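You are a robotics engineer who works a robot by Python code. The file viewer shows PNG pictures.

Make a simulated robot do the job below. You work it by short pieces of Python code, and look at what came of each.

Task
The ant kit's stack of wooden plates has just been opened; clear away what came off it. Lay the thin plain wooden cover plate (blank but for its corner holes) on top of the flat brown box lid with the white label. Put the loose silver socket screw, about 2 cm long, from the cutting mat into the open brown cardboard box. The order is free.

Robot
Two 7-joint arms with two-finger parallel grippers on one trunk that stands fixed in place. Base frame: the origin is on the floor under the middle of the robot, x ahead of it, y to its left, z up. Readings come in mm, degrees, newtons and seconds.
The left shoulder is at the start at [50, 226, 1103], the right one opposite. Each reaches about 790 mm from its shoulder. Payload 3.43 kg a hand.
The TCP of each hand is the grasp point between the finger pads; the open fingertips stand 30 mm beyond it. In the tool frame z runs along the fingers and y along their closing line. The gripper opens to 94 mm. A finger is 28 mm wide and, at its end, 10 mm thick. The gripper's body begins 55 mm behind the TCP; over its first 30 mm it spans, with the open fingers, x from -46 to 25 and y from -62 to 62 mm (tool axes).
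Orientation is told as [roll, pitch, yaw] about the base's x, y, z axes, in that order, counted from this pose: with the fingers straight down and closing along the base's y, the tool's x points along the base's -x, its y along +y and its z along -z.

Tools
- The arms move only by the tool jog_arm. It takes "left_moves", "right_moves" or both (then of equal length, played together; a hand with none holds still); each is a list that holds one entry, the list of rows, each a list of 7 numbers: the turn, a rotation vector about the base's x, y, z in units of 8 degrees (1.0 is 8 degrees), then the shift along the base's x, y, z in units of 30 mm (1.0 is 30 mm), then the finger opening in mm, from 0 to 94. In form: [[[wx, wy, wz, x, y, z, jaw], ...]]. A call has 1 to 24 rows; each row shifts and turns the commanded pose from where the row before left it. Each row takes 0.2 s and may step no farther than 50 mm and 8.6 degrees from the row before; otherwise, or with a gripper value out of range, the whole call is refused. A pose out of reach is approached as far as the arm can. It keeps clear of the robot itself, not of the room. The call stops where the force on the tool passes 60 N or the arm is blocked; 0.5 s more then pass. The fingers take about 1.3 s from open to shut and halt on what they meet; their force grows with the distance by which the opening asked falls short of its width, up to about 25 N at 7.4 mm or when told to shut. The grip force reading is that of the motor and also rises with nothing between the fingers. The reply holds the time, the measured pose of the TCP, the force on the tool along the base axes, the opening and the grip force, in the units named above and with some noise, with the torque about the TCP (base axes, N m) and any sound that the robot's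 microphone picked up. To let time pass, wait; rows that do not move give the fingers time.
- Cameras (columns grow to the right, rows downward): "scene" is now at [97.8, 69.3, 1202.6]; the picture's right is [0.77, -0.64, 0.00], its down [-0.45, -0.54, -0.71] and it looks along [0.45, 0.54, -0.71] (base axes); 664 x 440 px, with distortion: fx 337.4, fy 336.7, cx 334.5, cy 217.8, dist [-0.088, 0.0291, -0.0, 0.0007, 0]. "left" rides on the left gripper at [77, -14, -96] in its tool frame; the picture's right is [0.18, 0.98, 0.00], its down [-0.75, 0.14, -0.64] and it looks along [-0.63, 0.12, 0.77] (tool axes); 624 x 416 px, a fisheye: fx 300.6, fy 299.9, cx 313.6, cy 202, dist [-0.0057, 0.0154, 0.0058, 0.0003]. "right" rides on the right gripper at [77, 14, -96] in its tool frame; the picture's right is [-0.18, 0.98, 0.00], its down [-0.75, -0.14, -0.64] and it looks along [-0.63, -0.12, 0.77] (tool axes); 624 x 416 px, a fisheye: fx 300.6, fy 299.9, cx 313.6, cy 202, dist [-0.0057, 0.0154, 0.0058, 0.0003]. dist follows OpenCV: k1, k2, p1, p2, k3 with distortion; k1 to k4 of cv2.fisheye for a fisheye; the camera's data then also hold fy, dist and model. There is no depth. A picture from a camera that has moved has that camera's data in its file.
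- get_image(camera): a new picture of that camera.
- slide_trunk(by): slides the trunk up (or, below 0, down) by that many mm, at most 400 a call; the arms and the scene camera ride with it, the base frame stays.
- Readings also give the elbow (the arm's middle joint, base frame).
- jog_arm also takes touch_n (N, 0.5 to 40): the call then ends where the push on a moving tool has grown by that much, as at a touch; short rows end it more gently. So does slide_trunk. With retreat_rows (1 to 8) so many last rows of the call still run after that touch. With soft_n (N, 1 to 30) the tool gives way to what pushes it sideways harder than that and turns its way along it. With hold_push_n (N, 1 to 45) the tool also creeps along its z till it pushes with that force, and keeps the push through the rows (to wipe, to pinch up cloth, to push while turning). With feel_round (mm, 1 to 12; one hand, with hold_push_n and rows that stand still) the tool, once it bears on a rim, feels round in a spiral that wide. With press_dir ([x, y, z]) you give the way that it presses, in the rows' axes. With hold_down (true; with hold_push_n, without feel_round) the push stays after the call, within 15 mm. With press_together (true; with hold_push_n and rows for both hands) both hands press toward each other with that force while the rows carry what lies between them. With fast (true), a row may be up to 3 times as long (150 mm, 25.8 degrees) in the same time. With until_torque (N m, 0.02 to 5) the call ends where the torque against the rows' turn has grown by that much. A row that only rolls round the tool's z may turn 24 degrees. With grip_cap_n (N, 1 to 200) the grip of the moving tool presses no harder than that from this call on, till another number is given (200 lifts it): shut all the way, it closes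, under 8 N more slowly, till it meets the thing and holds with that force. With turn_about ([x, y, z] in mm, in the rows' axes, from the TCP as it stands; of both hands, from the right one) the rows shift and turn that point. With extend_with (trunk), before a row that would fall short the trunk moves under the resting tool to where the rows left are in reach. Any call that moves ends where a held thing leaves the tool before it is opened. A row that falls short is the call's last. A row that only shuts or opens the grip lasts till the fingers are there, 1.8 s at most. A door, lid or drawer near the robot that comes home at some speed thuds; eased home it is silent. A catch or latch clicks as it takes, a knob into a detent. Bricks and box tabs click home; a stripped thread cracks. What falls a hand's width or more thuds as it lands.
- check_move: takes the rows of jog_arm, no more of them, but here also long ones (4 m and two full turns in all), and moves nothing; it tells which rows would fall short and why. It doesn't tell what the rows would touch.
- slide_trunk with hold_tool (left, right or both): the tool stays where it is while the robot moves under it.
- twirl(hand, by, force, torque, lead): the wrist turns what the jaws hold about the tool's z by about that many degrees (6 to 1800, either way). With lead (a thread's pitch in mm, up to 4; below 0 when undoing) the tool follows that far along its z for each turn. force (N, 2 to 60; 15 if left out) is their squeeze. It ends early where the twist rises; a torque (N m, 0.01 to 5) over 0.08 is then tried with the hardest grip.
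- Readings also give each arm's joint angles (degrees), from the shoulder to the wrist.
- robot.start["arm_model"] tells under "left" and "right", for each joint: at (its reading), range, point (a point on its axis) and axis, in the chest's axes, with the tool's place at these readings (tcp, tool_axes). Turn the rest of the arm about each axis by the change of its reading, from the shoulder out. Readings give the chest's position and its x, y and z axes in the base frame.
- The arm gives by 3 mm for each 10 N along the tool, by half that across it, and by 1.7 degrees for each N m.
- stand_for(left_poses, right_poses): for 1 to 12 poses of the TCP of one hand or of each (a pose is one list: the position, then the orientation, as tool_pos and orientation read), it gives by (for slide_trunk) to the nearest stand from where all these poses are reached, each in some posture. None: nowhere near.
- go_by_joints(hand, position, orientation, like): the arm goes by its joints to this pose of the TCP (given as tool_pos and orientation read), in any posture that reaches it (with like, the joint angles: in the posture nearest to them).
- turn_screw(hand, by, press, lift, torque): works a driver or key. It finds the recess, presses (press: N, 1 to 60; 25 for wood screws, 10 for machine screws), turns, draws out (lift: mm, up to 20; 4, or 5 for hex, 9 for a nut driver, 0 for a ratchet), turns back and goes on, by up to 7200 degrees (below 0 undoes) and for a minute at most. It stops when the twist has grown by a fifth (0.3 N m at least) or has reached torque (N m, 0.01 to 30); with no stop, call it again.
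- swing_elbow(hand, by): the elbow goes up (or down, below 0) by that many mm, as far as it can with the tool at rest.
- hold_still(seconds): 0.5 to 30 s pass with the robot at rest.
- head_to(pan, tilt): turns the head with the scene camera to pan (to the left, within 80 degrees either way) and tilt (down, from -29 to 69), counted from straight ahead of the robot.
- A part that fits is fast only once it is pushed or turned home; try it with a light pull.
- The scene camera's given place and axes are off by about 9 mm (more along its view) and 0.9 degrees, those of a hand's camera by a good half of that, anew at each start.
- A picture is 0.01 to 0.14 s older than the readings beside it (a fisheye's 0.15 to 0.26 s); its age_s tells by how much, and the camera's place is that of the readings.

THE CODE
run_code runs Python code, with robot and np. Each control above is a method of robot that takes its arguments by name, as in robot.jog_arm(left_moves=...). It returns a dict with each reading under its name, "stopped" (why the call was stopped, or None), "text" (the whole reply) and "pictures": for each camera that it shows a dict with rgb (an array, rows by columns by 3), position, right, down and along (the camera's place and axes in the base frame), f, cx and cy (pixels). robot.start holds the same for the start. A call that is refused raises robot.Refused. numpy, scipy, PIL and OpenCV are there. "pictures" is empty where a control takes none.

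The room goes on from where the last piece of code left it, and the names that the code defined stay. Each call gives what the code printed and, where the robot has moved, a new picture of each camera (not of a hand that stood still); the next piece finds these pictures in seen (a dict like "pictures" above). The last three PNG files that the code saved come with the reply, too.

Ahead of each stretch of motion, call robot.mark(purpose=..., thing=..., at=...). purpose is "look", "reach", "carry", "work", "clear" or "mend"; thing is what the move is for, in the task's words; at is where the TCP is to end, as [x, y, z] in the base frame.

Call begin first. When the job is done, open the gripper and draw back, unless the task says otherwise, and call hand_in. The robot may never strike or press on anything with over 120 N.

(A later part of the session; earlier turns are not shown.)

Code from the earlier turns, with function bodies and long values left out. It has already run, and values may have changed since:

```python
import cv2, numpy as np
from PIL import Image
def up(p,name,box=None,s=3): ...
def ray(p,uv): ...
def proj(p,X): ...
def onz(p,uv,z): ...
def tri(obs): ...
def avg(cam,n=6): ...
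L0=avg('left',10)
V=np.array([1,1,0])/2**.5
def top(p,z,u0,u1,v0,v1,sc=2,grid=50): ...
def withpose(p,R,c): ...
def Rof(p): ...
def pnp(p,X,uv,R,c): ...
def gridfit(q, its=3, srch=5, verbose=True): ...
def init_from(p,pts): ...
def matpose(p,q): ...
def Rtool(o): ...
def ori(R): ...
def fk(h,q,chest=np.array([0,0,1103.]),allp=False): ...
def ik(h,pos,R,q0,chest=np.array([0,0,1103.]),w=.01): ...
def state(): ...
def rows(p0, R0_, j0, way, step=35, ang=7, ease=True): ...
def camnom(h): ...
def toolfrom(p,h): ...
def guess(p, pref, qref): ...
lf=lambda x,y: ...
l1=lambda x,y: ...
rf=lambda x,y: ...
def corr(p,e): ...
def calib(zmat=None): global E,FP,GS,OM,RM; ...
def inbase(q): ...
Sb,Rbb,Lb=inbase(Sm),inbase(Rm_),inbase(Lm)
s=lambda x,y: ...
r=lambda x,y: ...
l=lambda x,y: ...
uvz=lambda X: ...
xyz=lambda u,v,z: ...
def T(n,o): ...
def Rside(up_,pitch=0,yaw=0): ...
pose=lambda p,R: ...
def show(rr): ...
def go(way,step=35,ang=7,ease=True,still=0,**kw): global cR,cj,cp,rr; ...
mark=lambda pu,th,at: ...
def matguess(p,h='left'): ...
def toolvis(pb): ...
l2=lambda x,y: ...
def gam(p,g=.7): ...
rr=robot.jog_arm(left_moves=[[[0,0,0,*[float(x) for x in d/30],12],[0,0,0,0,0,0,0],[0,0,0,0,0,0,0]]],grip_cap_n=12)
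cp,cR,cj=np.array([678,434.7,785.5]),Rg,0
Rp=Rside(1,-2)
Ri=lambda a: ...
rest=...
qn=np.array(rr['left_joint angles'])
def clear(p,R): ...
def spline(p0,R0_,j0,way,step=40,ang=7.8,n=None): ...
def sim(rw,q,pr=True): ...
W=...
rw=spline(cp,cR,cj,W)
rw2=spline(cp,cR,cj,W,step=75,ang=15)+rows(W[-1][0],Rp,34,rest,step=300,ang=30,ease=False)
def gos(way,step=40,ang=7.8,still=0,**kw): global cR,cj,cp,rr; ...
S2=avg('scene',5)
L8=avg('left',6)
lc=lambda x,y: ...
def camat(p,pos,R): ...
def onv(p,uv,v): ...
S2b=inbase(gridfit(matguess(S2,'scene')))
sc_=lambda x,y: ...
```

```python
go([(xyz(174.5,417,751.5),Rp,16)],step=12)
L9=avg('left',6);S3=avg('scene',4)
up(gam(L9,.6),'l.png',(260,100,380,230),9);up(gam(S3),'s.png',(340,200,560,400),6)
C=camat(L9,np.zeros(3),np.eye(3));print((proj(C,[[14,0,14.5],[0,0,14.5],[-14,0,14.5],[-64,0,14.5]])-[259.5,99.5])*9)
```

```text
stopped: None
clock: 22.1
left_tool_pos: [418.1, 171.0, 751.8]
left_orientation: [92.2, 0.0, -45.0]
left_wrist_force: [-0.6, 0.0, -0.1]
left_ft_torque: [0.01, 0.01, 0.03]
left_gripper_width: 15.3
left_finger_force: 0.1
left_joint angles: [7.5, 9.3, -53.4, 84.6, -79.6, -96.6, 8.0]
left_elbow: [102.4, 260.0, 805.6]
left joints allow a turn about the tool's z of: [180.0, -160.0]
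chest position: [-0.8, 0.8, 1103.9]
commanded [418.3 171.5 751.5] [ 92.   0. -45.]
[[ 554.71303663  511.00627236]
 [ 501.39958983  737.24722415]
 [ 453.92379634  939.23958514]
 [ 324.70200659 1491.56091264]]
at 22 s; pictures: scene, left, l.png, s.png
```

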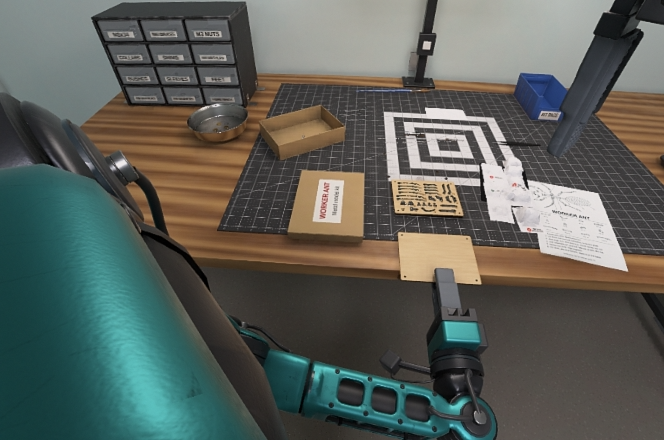

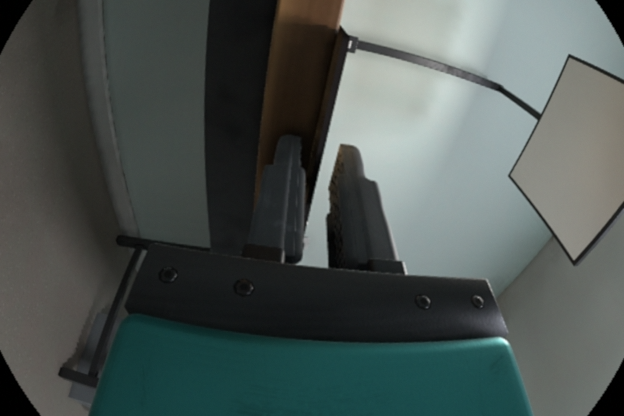

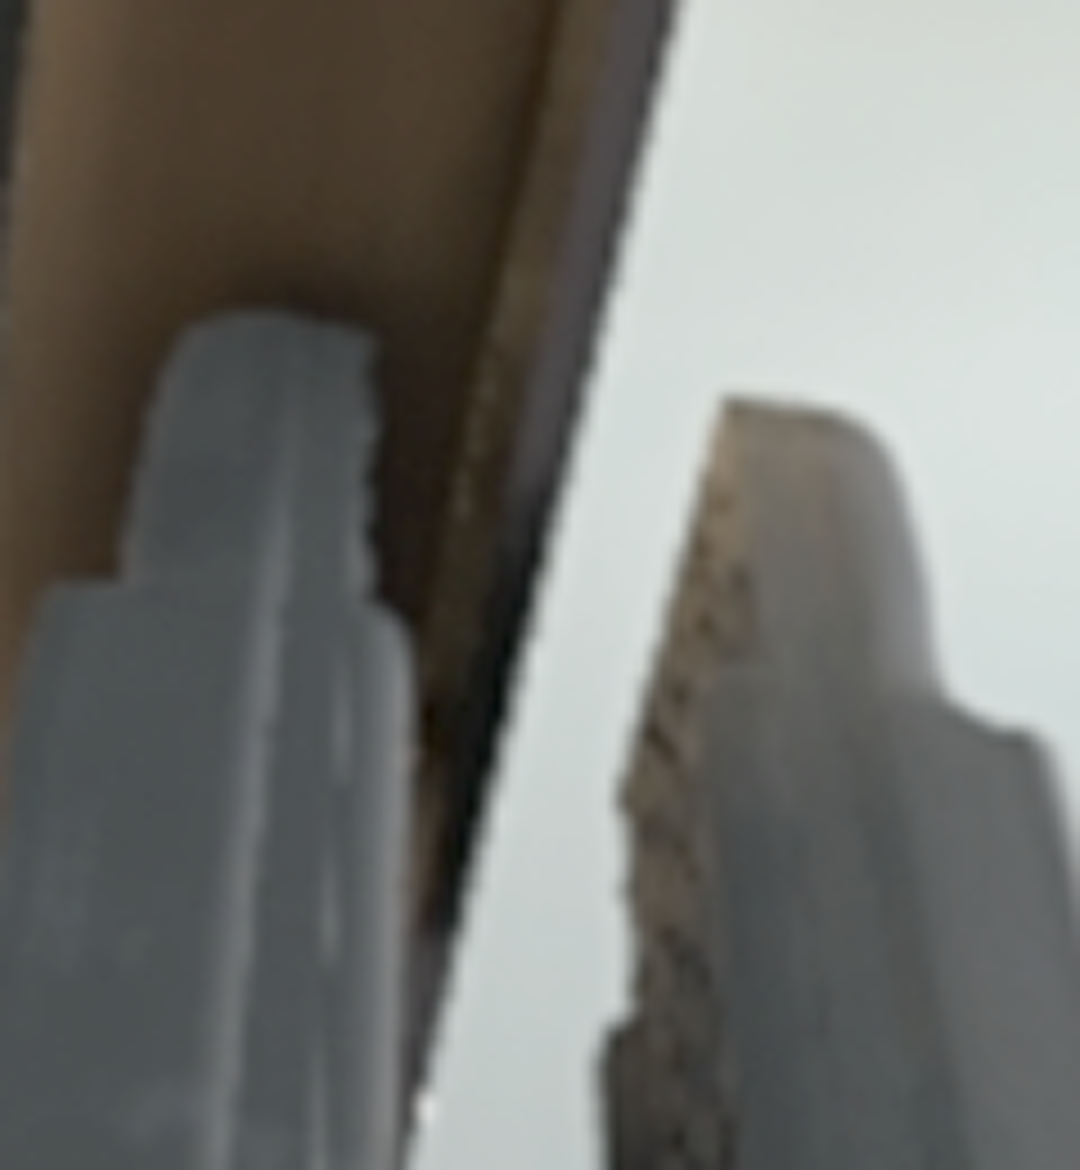

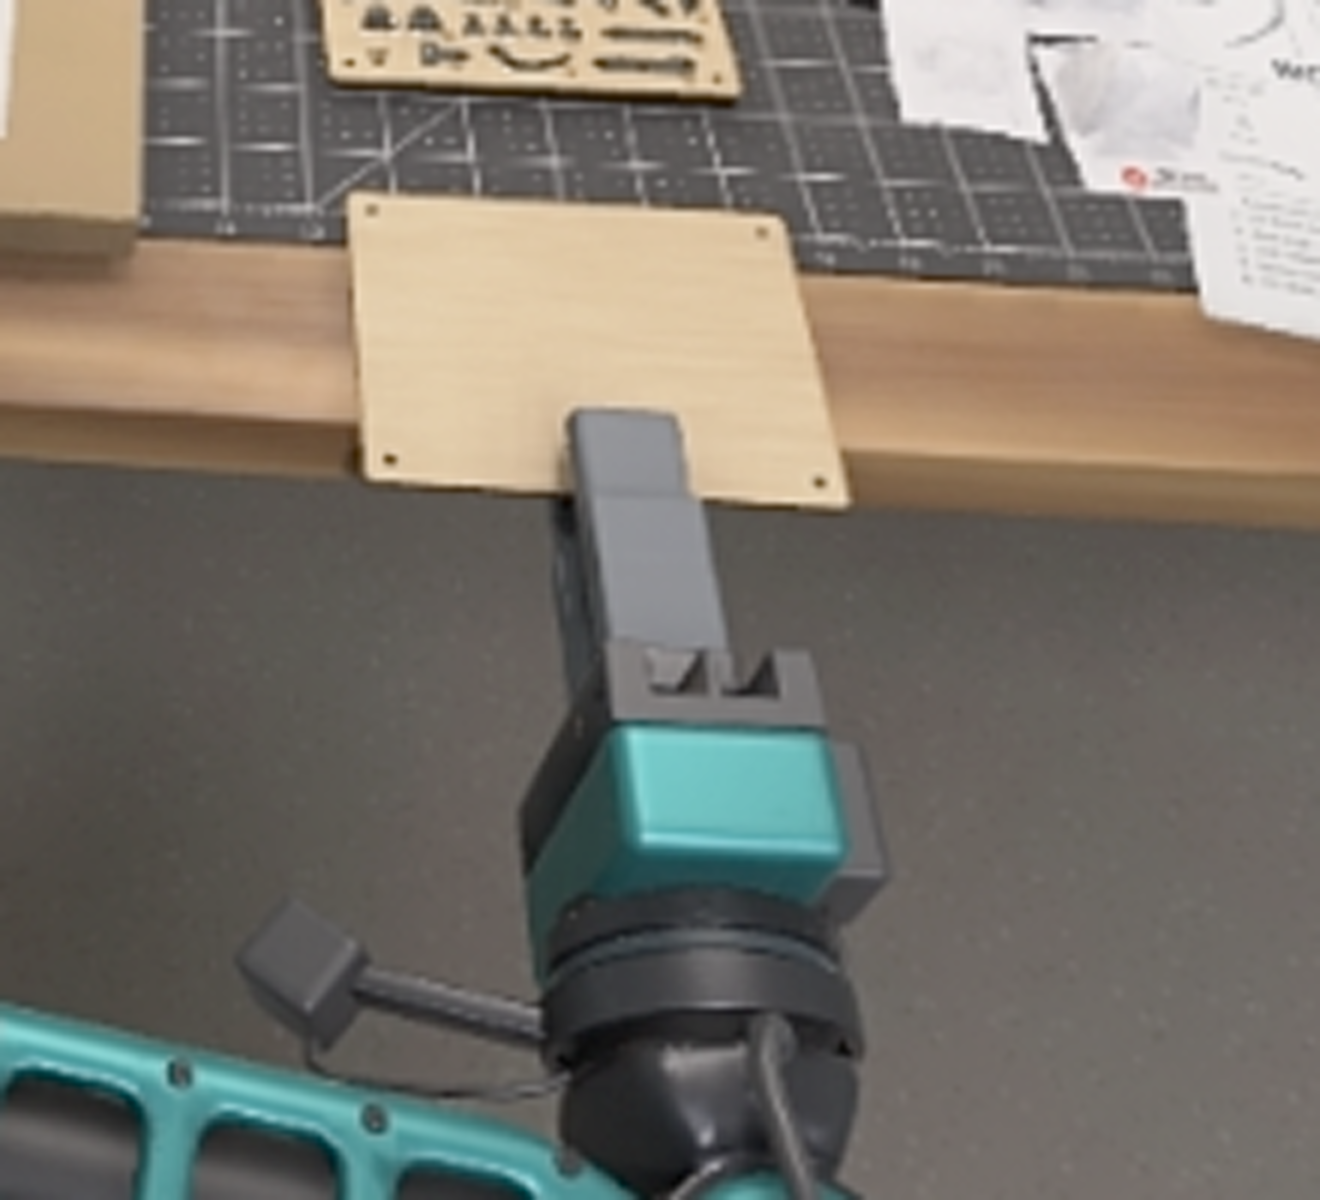

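```python
go([(cp,Rp,0)],ease=False,still=1,grip_cap_n=20)
L10=avg('left',4);S4=avg('scene',4)
up(gam(L10,.6),'l.png',(230,0,410,270),4);up(gam(S4),'s.png',(340,200,560,400),6)
```

```text
stopped: None
clock: 23.0
left_tool_pos: [417.6, 171.5, 751.6]
left_orientation: [92.2, 0.0, -45.0]
left_wrist_force: [-0.6, 0.6, -0.5]
left_mean force: [0.22, -0.19, -0.01]
left_ft_torque: [0.0, -0.01, 0.0]
left_gripper_width: 1.9
left_finger_force: 25.6
left_joint angles: [7.4, 9.4, -53.4, 84.7, -79.6, -96.6, 8.0]
left_elbow: [102.4, 260.0, 805.6]
left joints allow a turn about the tool's z of: [180.0, -160.0]
chest position: [-0.8, 0.8, 1103.9]
commanded [418.3 171.5 751.5] [ 92.   0. -45.]
at 23 s; pictures: scene, left, l.png, s.png
```

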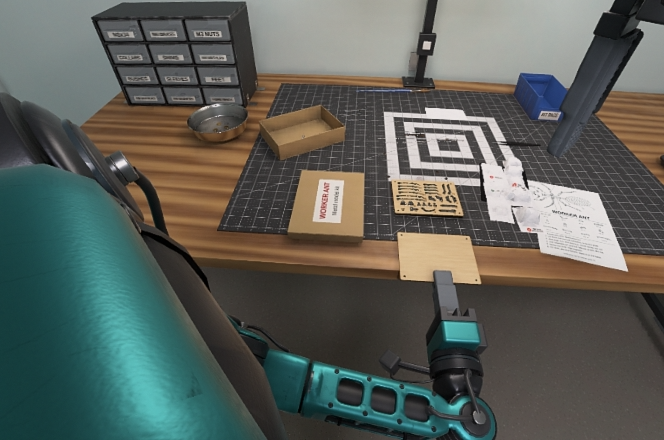

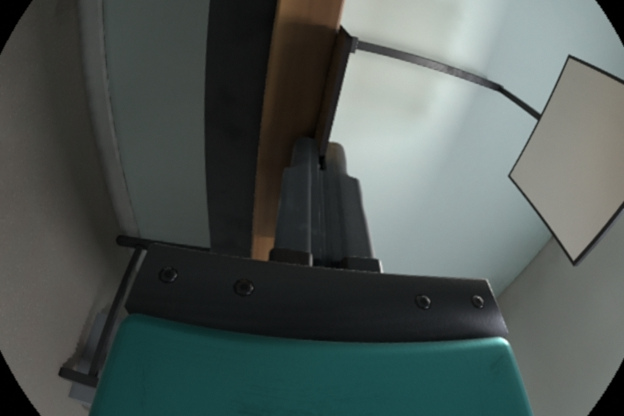

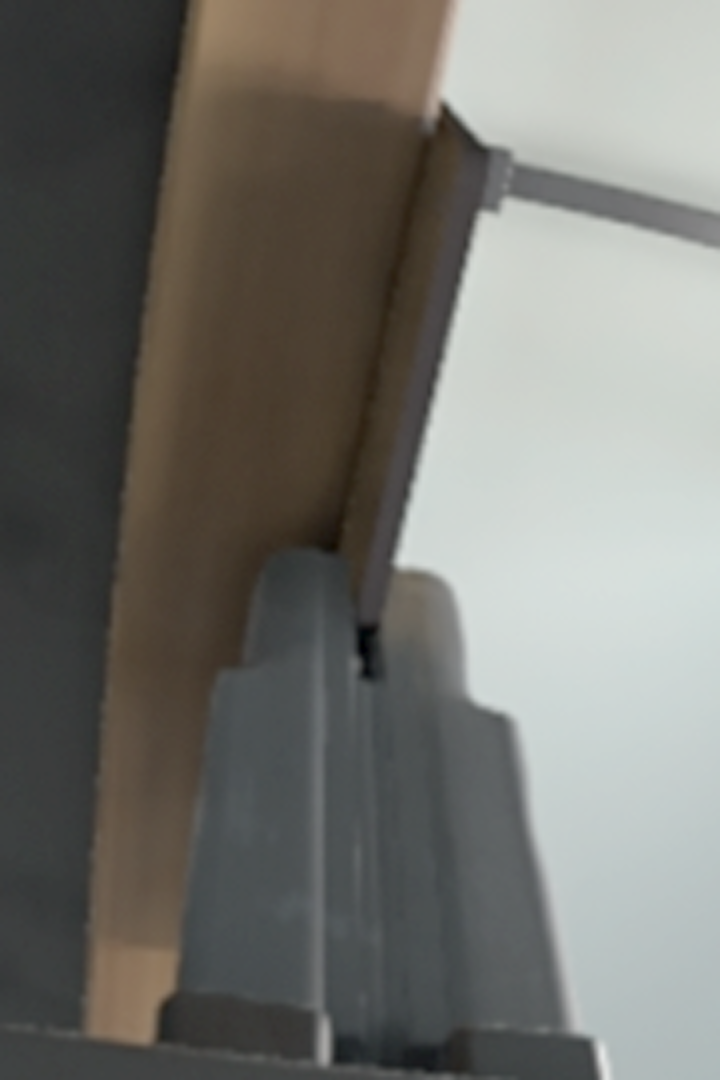

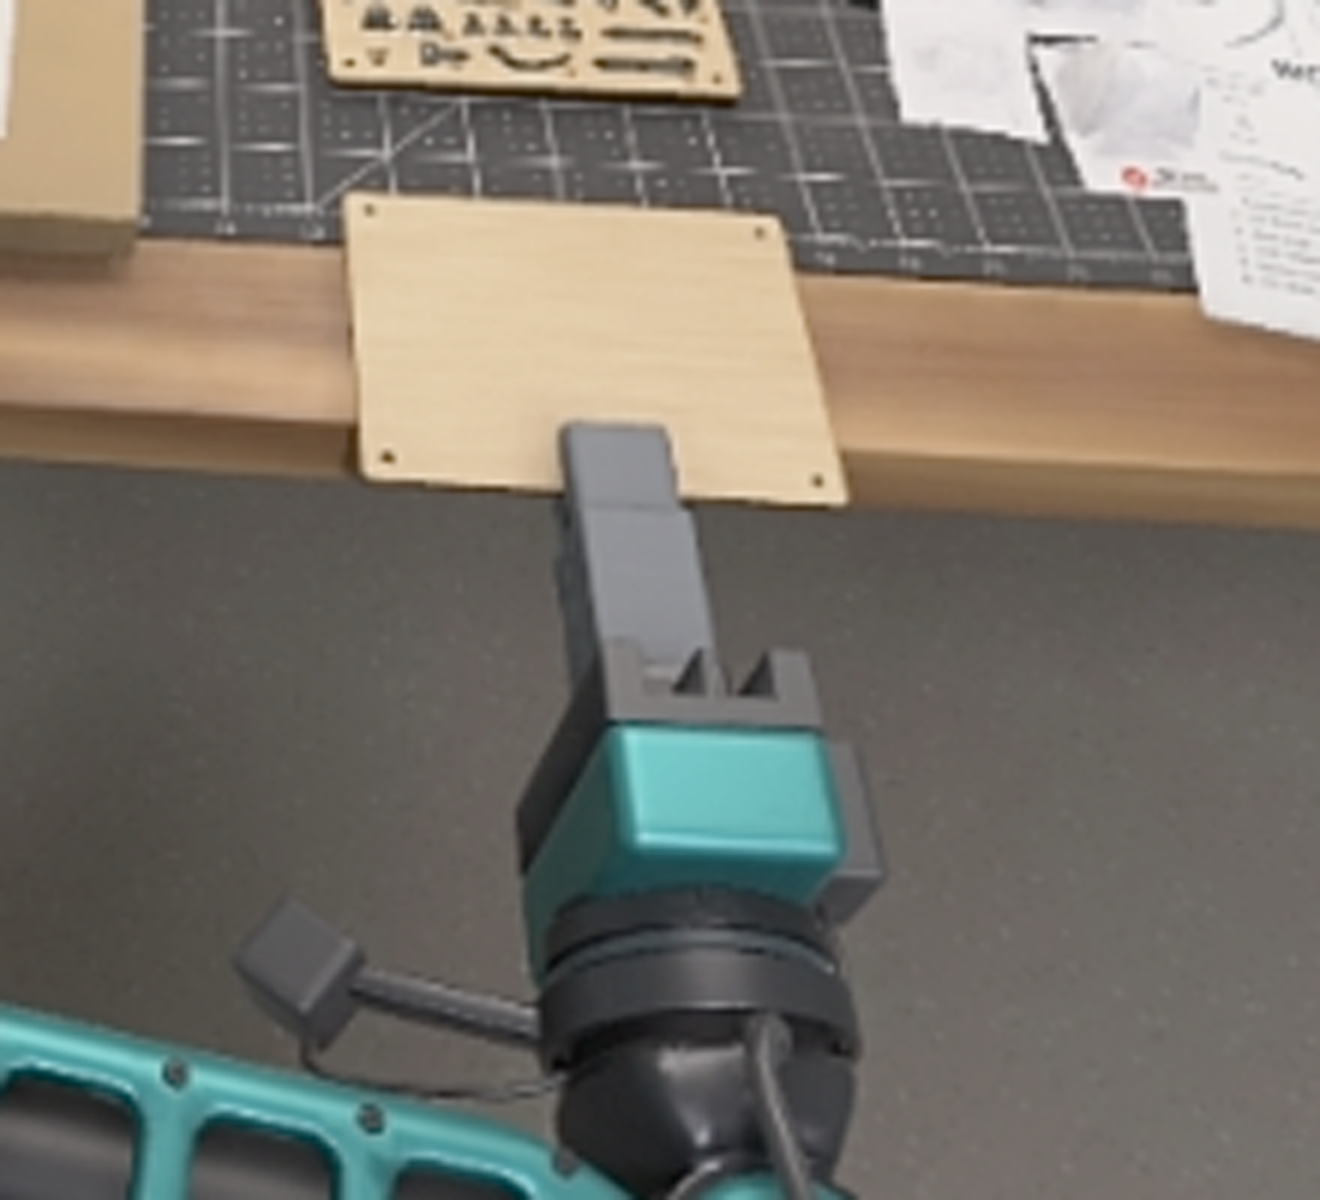

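```python
C=camat(L0,np.zeros(3),np.eye(3))
for px in [(400,95),(360,172),(305,180),(245,290),(140,455)]:
    w=ray(C,lf(*px));X=C['position']+w*(14-C['position'][0])/w[0];print('finger back',(X+[0,47,0]).round(1))
Rq=Rside(1,3)
mark('carry','wooden cover plate',xyz(-20,471,775))
gos([(xyz(172,416,772),Rside(1,-2),0),(xyz(140,422,795),Rside(1,-1),0),(xyz(15,462,800),Rside(1,2),0),(xyz(-20,470,787),Rq,0)],step=22)
L11=avg('left',5);S5=avg('scene',5)
up(gam(L11,.6),'l.png',(230,0,410,270),4);up(S5,'s.png',(260,150,440,330),7)
```

```text
finger back [14.  -9.7 20. ]
finger back [14.  -8.6  2.8]
finger back [ 14.  -13.8   0.1]
finger back [ 14.  -12.7 -18.8]
finger back [ 14.  -13.3 -40.6]
stopped: None
clock: 25.8
left_tool_pos: [316.8, 346.5, 785.2]
left_orientation: [87.0, 0.0, -44.9]
left_wrist_force: [-0.2, 0.2, -0.5]
left_ft_torque: [-0.01, 0.03, -0.03]
left_gripper_width: 1.9
left_finger_force: 24.6
left_joint angles: [-16.4, 44.2, -41.7, 119.5, -66.9, -95.4, 13.7]
left_elbow: [0.7, 428.5, 878.8]
left joints allow a turn about the tool's z of: [190.0, -160.0]
chest position: [-0.8, 0.8, 1103.6]
commanded [318.2 346.5 787. ] [-20. 470. 787.] [ 87.  -0. -45.]
at 26 s; pictures: scene, left, l.png, s.png
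```

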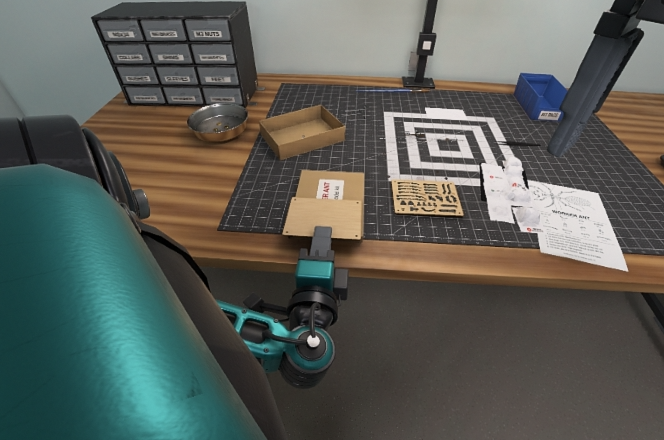

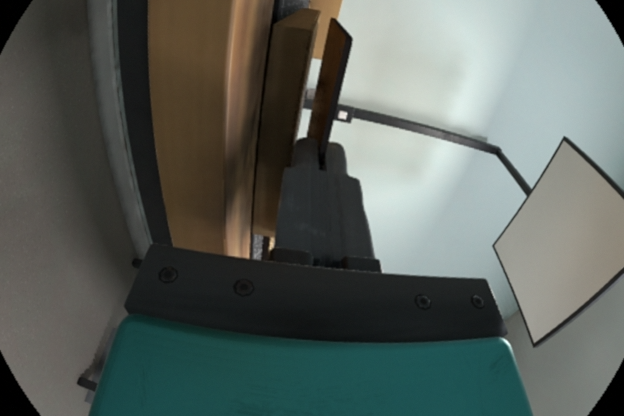

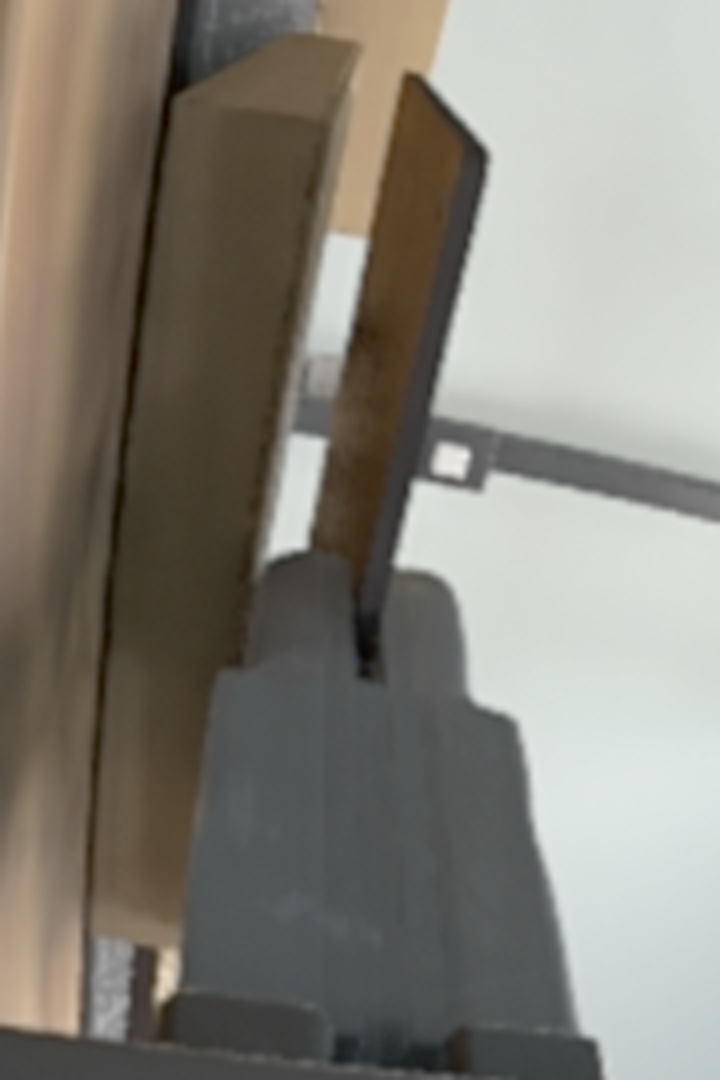

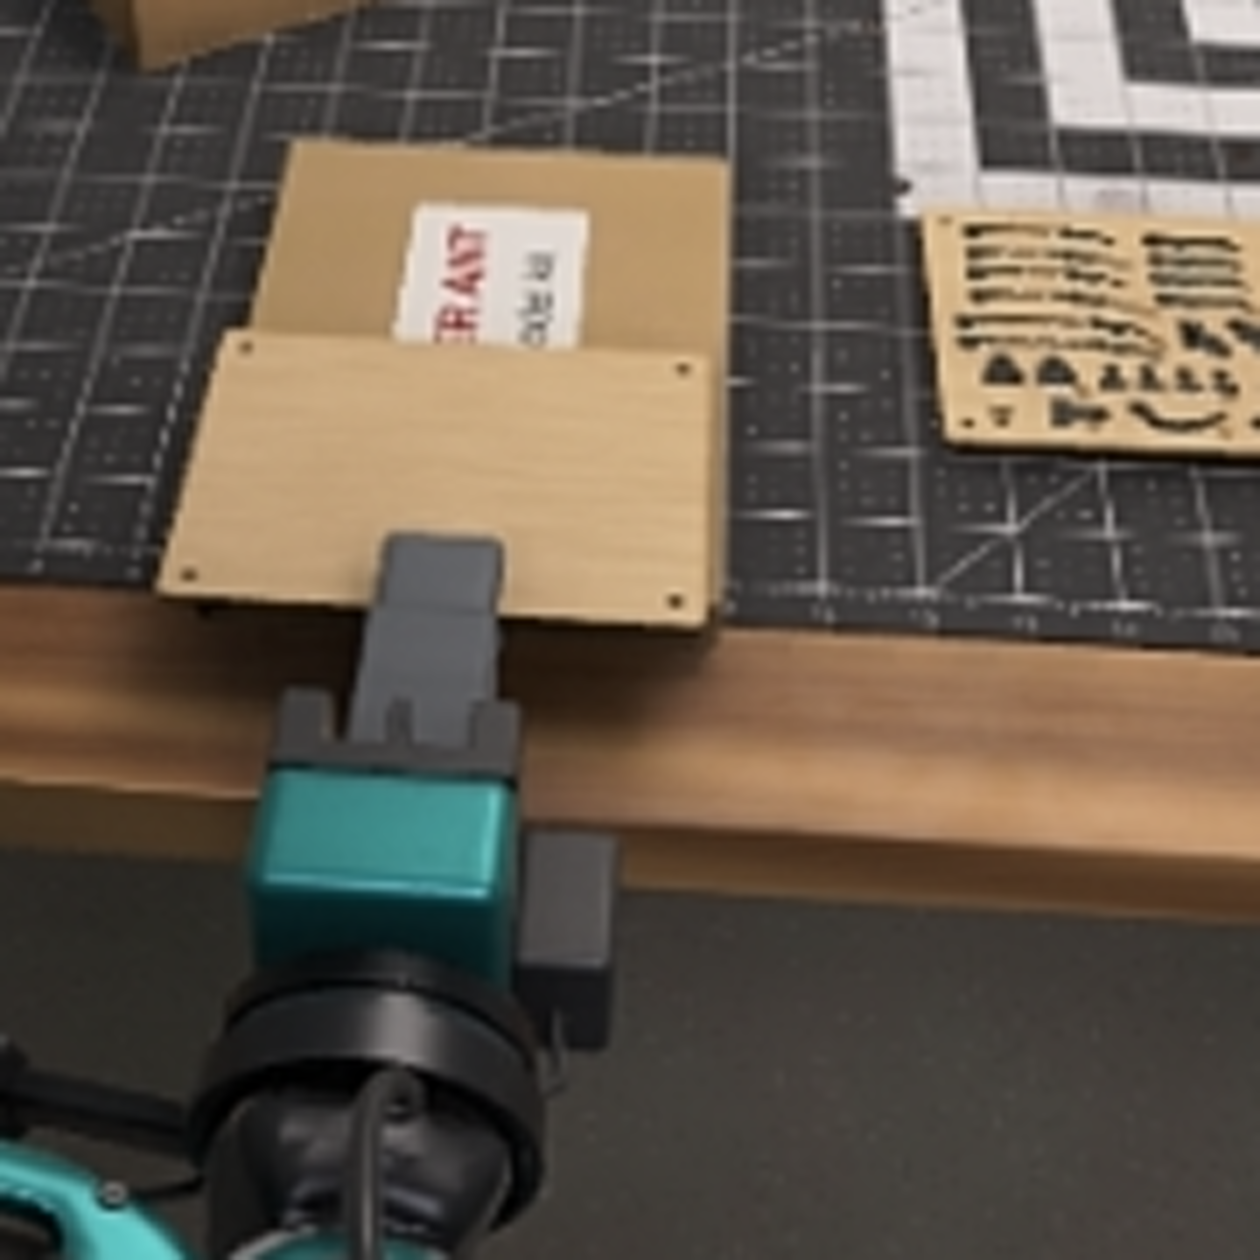

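```python
lc=lambda x,y:(230+(x+.5)/4-.5,(y+.5)/4-.5)
C=camat(L11,cp,cR);print('cam',uvz(C['position']))
for n,px,v in (('lid NL top',(326,120),505),('lid NL bottom',(173,98),505),('lid near top mid',(253,540),505),('lid FL top',(360,43),679),('plate near bottom L',(466,148),484.5),('plate far bottom L',(405,72),585),('plate far bottom mid',(318,500),585),('lid far top',(290,410),679),('lid NR bottom',(90,930),505)):
    print(n,uvz(onv(C,lc(*px),v)))
S5b=inbase(gridfit(matguess(S5,'scene')))
sc_=lambda x,y:(260+(x+.5)/7-.5,150+(y+.5)/7-.5)
for px,z in (((189,574),784.5),((675,601),784.5),((245,347),780),((683,369),780)):print(uvz(onz(S5b,sc_(*px),z)))
for px in ((290,140),(728,160)):print('lid',uvz(onz(S5b,sc_(*px),768)))
```

```text
cam [-100.8  369.6  775.9]
lid NL top [-84.8 505.  771.3]
lid NL bottom [-84.6 505.  754.5]
lid near top mid [-31.6 505.  771.7]
lid FL top [-85.3 679.  769.8]
plate near bottom L [-87.2 484.5 785. ]
plate far bottom L [-86.4 585.  780. ]
plate far bottom mid [ -2.  585.  780.4]
lid far top [ 15.9 679.  770.2]
lid NR bottom [ 43.1 505.  755.3]
pts 48 of 49 rms 0.24
[-81.1 488.4 784.5]
[ 34.8 489.  784.5]
[-81.6 574.2 780. ]
[ 34.6 574.8 780. ]
lid [-85.8 680.1 768. ]
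lid [ 45.8 681.  768. ]
at 26 s; pictures: none, as the robot has not moved
```

```python
go([(xyz(-17.5,471.5,777.5),Rq,0)],step=3.5,touch_n=4)
if not rr['stopped']:
    mark('clear','wooden cover plate',xyz(-17.5,449,777.5))
    go([(cp,Rq,14)],ease=False)
L12=avg('left',5);S6=avg('scene',5)
up(gam(L12,.6),'l.png',(230,0,410,270),4);up(S6,'s.png',(260,150,440,330),7)
```

```text
stopped: None
clock: 27.3
left_tool_pos: [320.5, 344.7, 776.3]
left_orientation: [87.3, 0.0, -45.0]
left_wrist_force: [-0.3, -0.7, 0.6]
left_ft_torque: [0.11, -0.1, 0.02]
left_gripper_width: 1.9
left_finger_force: 25.1
left_joint angles: [-15.4, 43.0, -42.0, 117.3, -67.3, -94.7, 14.4]
left_elbow: [3.9, 422.0, 875.4]
left joints allow a turn about the tool's z of: [200.0, -160.0]
chest position: [-0.9, 0.7, 1103.7]
commanded [321.  345.8 777.5] [ 87.  -0. -45.]
stopped: None
clock: 28.1
left_tool_pos: [320.6, 344.6, 776.1]
left_orientation: [87.3, 0.0, -45.0]
left_wrist_force: [-0.5, -0.2, -0.2]
left_mean force: [0.03, -0.06, 0.45]
left_ft_torque: [0.0, 0.0, 0.02]
left_gripper_width: 13.4
left_finger_force: 0.1
left_joint angles: [-15.4, 43.0, -42.0, 117.3, -67.4, -94.7, 14.4]
left_elbow: [3.9, 422.0, 875.4]
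left joints allow a turn about the tool's z of: [200.0, -160.0]
chest position: [-0.8, 0.8, 1103.6]
commanded [321.  345.8 777.5] [ 87.  -0. -45.]
at 28 s; pictures: scene, left, l.png, s.png
```

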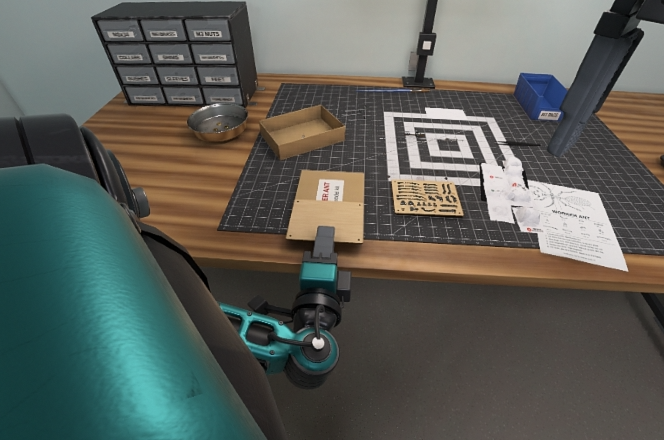

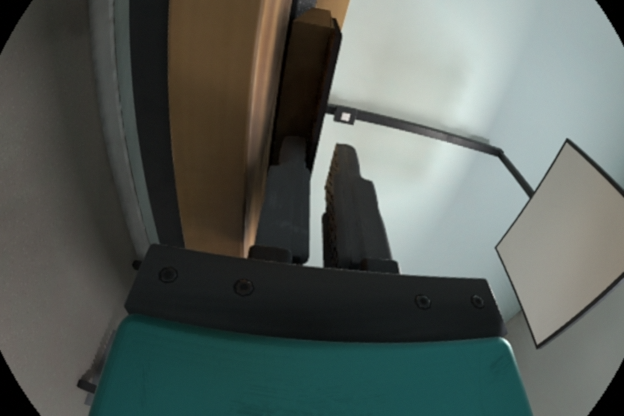

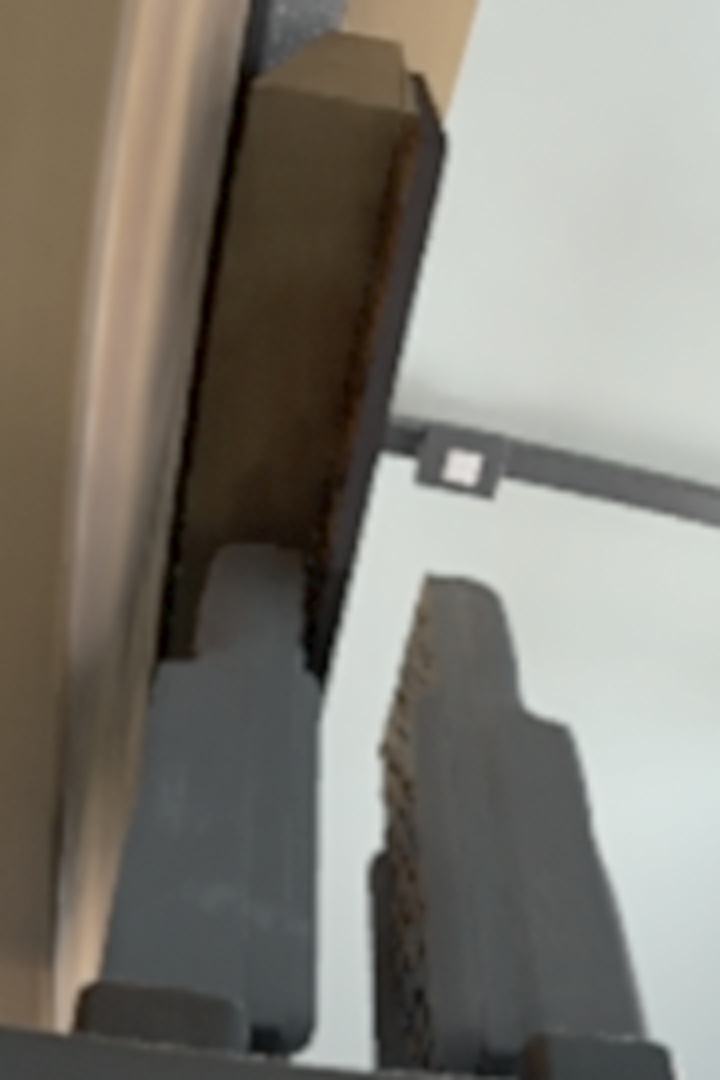

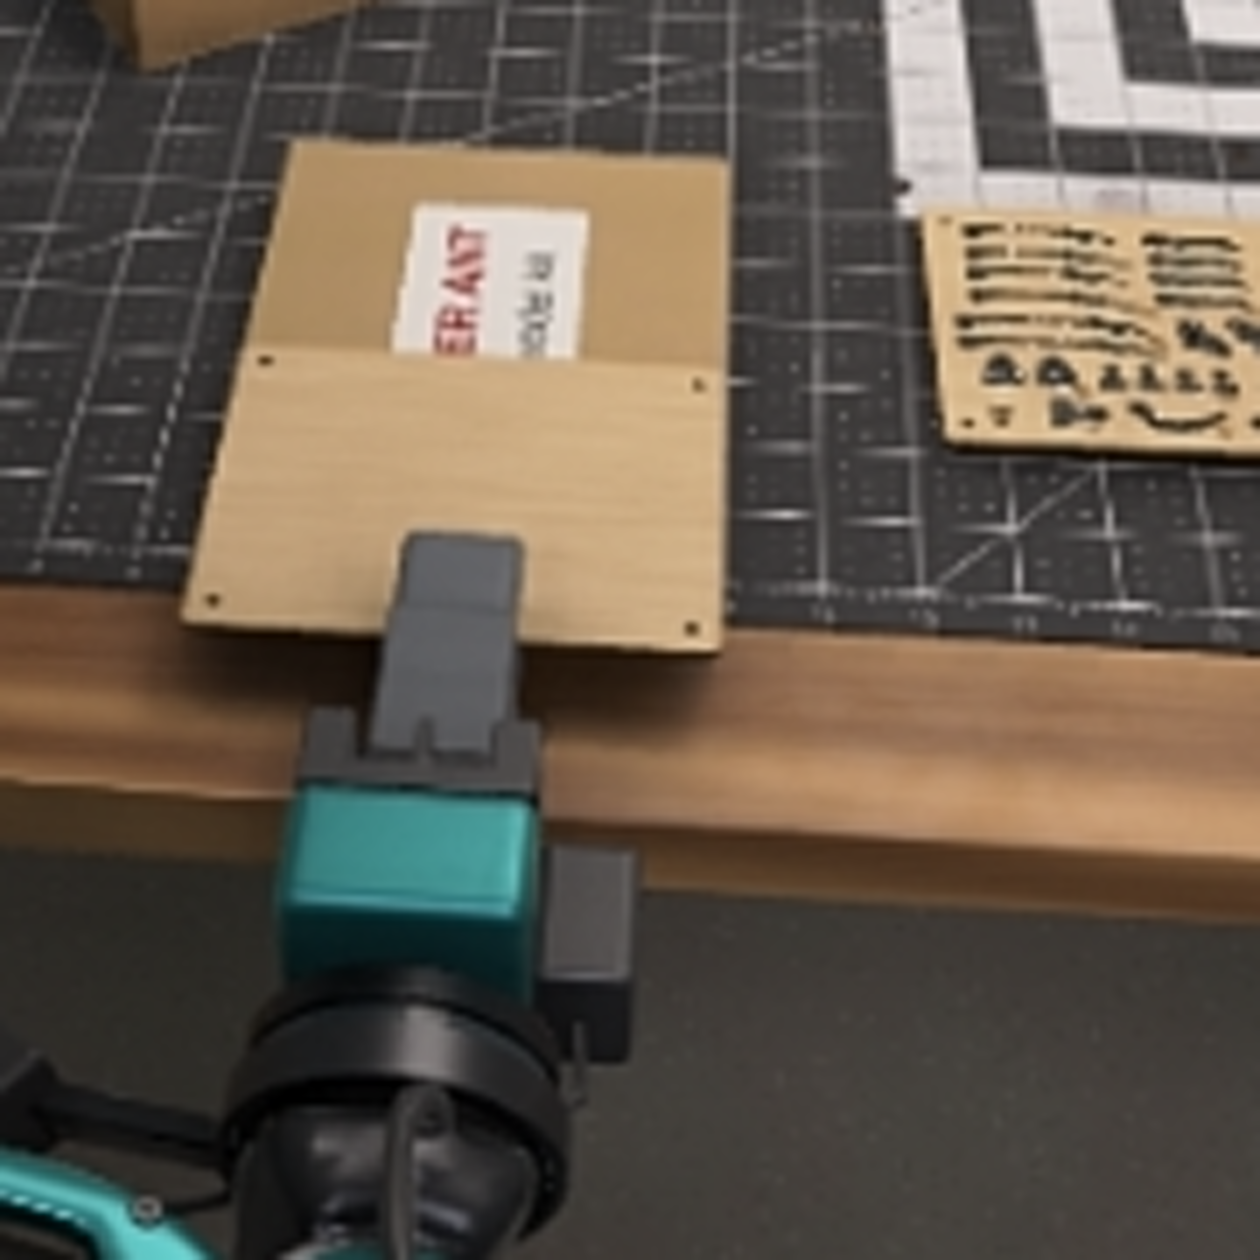

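```python
mark('clear','wooden cover plate',xyz(-17.5,449,783.5))
gos([(xyz(-17.5,452,777.5),Rq,14),(xyz(-17.5,449,783.5),Rq,14)],step=8)
L13=avg('left',5);S7=avg('scene',5)
up(gam(L13,.55),'l.png',(260,100,380,230),9)
S7b=inbase(gridfit(matguess(S7,'scene')))
Image.fromarray(np.hstack([top(S7b,770.5,-110,70,440,700,4,10),top(Sb,768,-110,70,440,700,4,10)])).save('s.png')
```

```text
stopped: None
clock: 29.4
left_tool_pos: [304.6, 329.9, 782.0]
left_orientation: [87.2, 0.0, -45.0]
left_wrist_force: [0.0, 0.4, 0.5]
left_ft_torque: [-0.02, 0.05, 0.02]
left_gripper_width: 13.4
left_finger_force: 0.1
left_joint angles: [-17.0, 41.5, -43.8, 119.5, -70.4, -97.0, 12.8]
left_elbow: [-2.2, 414.6, 872.5]
left joints allow a turn about the tool's z of: [190.0, -160.0]
chest position: [-0.8, 0.8, 1103.6]
commanded [305.1 329.9 783.5] [-17.5 449.  783.5] [ 87.  -0. -45.]
pts 50 of 51 rms 0.24
at 29 s; pictures: scene, left, l.png, s.png
```

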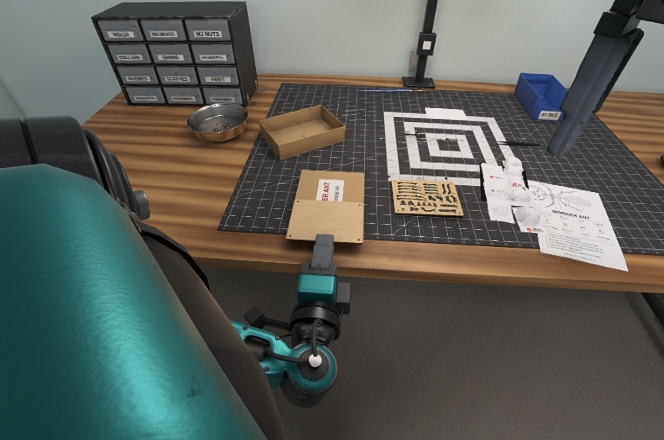

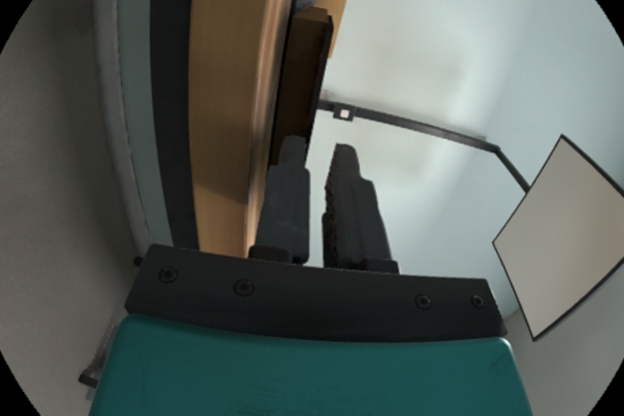

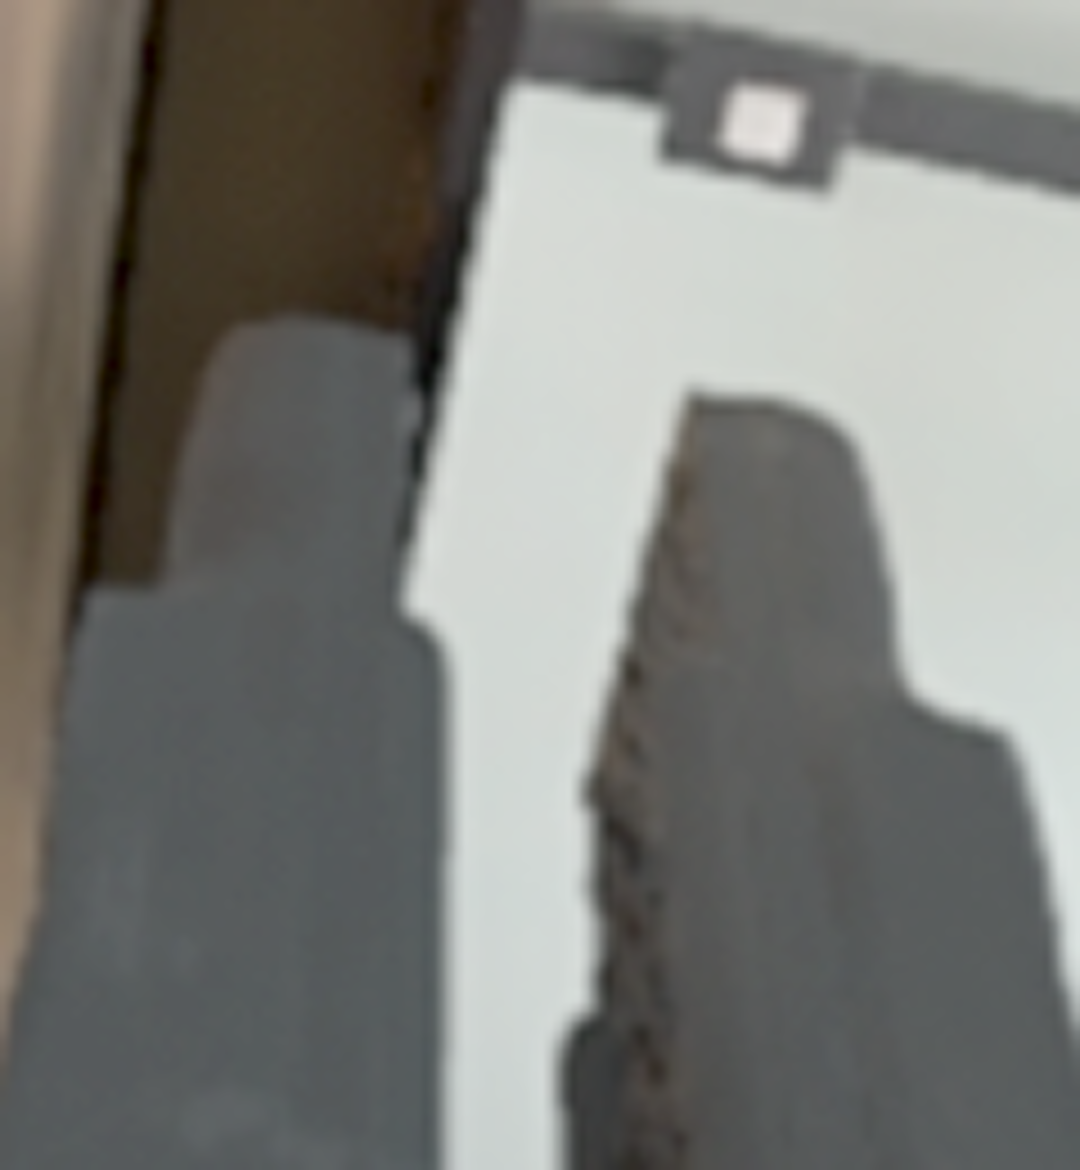

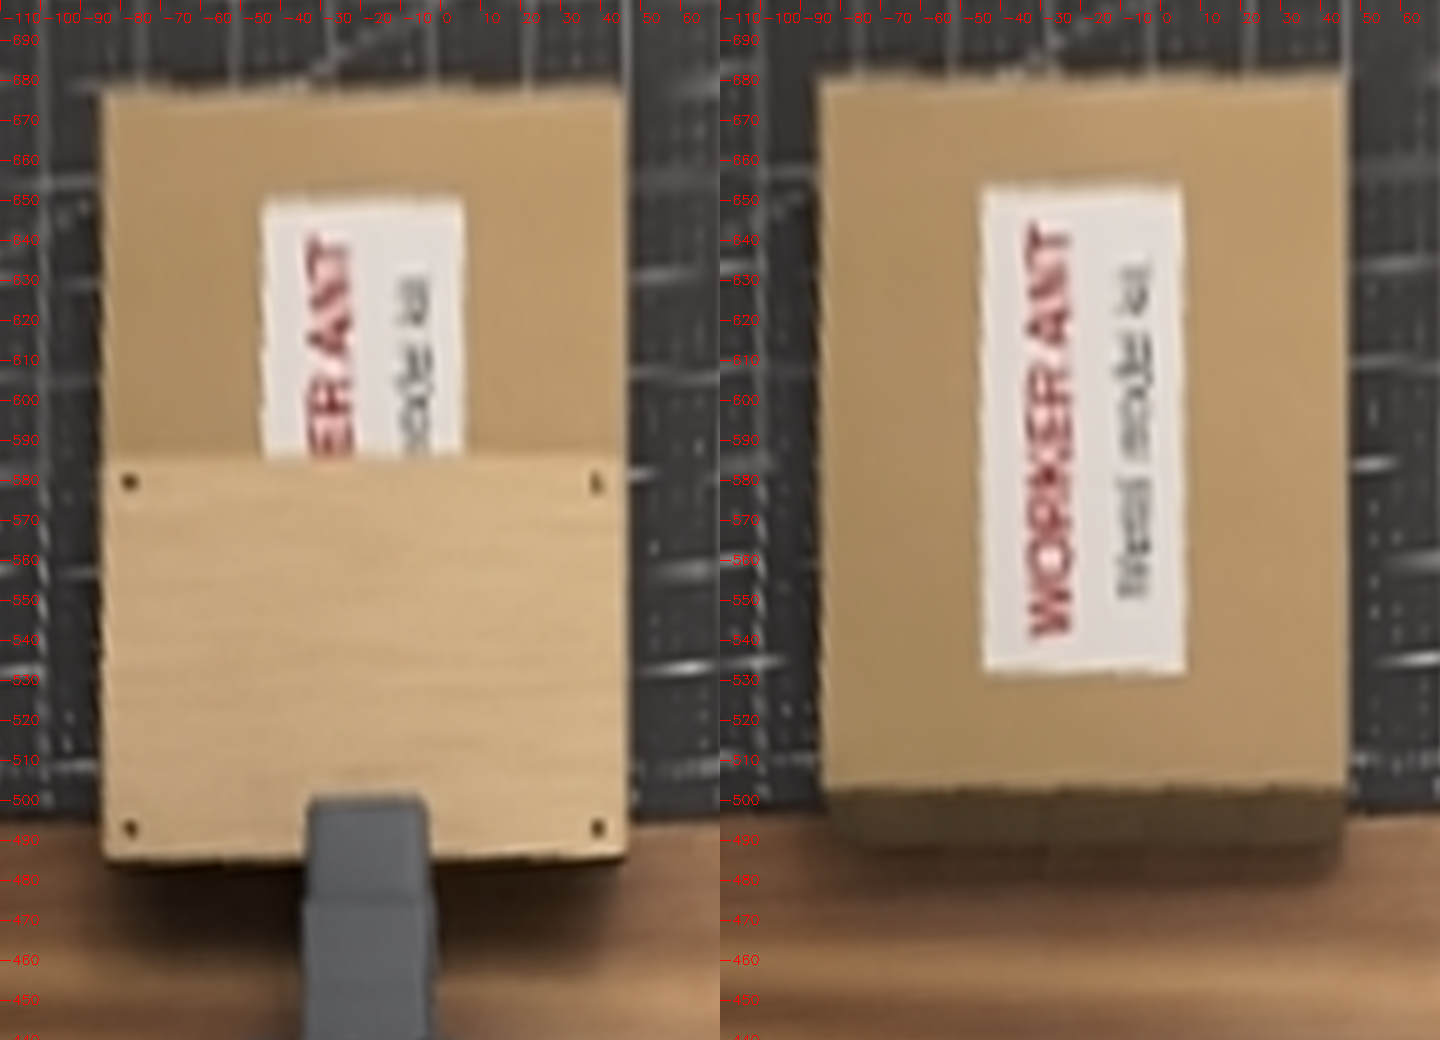

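```python
l9=lambda x,y:(260+(x+.5)/9-.5,100+(y+.5)/9-.5)
C=camat(L13,np.zeros(3),np.eye(3))
for px in ((505,100),(448,340),(405,590),(400,340)):
    print(onz(C,l9(*px),37).round(1))
print('pad',onz(C,l9(412,340),30).round(1),onz(C,l9(688,388),30).round(1))
print('before',onz(C,lc(345,600),14.5).round(1),onz(C,lc(380,455),14.5).round(1))
a=gam(L12,.5)[0:200,260:370];b=gam(L13,.5)[0:200,260:370]
up(np.hstack([a,b]),'l.png',None,6)
```

```text
[26.  -4.5 37. ]
[10.9 -4.9 37. ]
[-6.3 -4.5 37. ]
[10.4 -7.6 37. ]
pad [14.1 -7.4 30. ] [14.   7.8 30. ]
before [16.9 -2.9 14.5] [34.5 -2.7 14.5]
at 29 s; pictures: l.png
```

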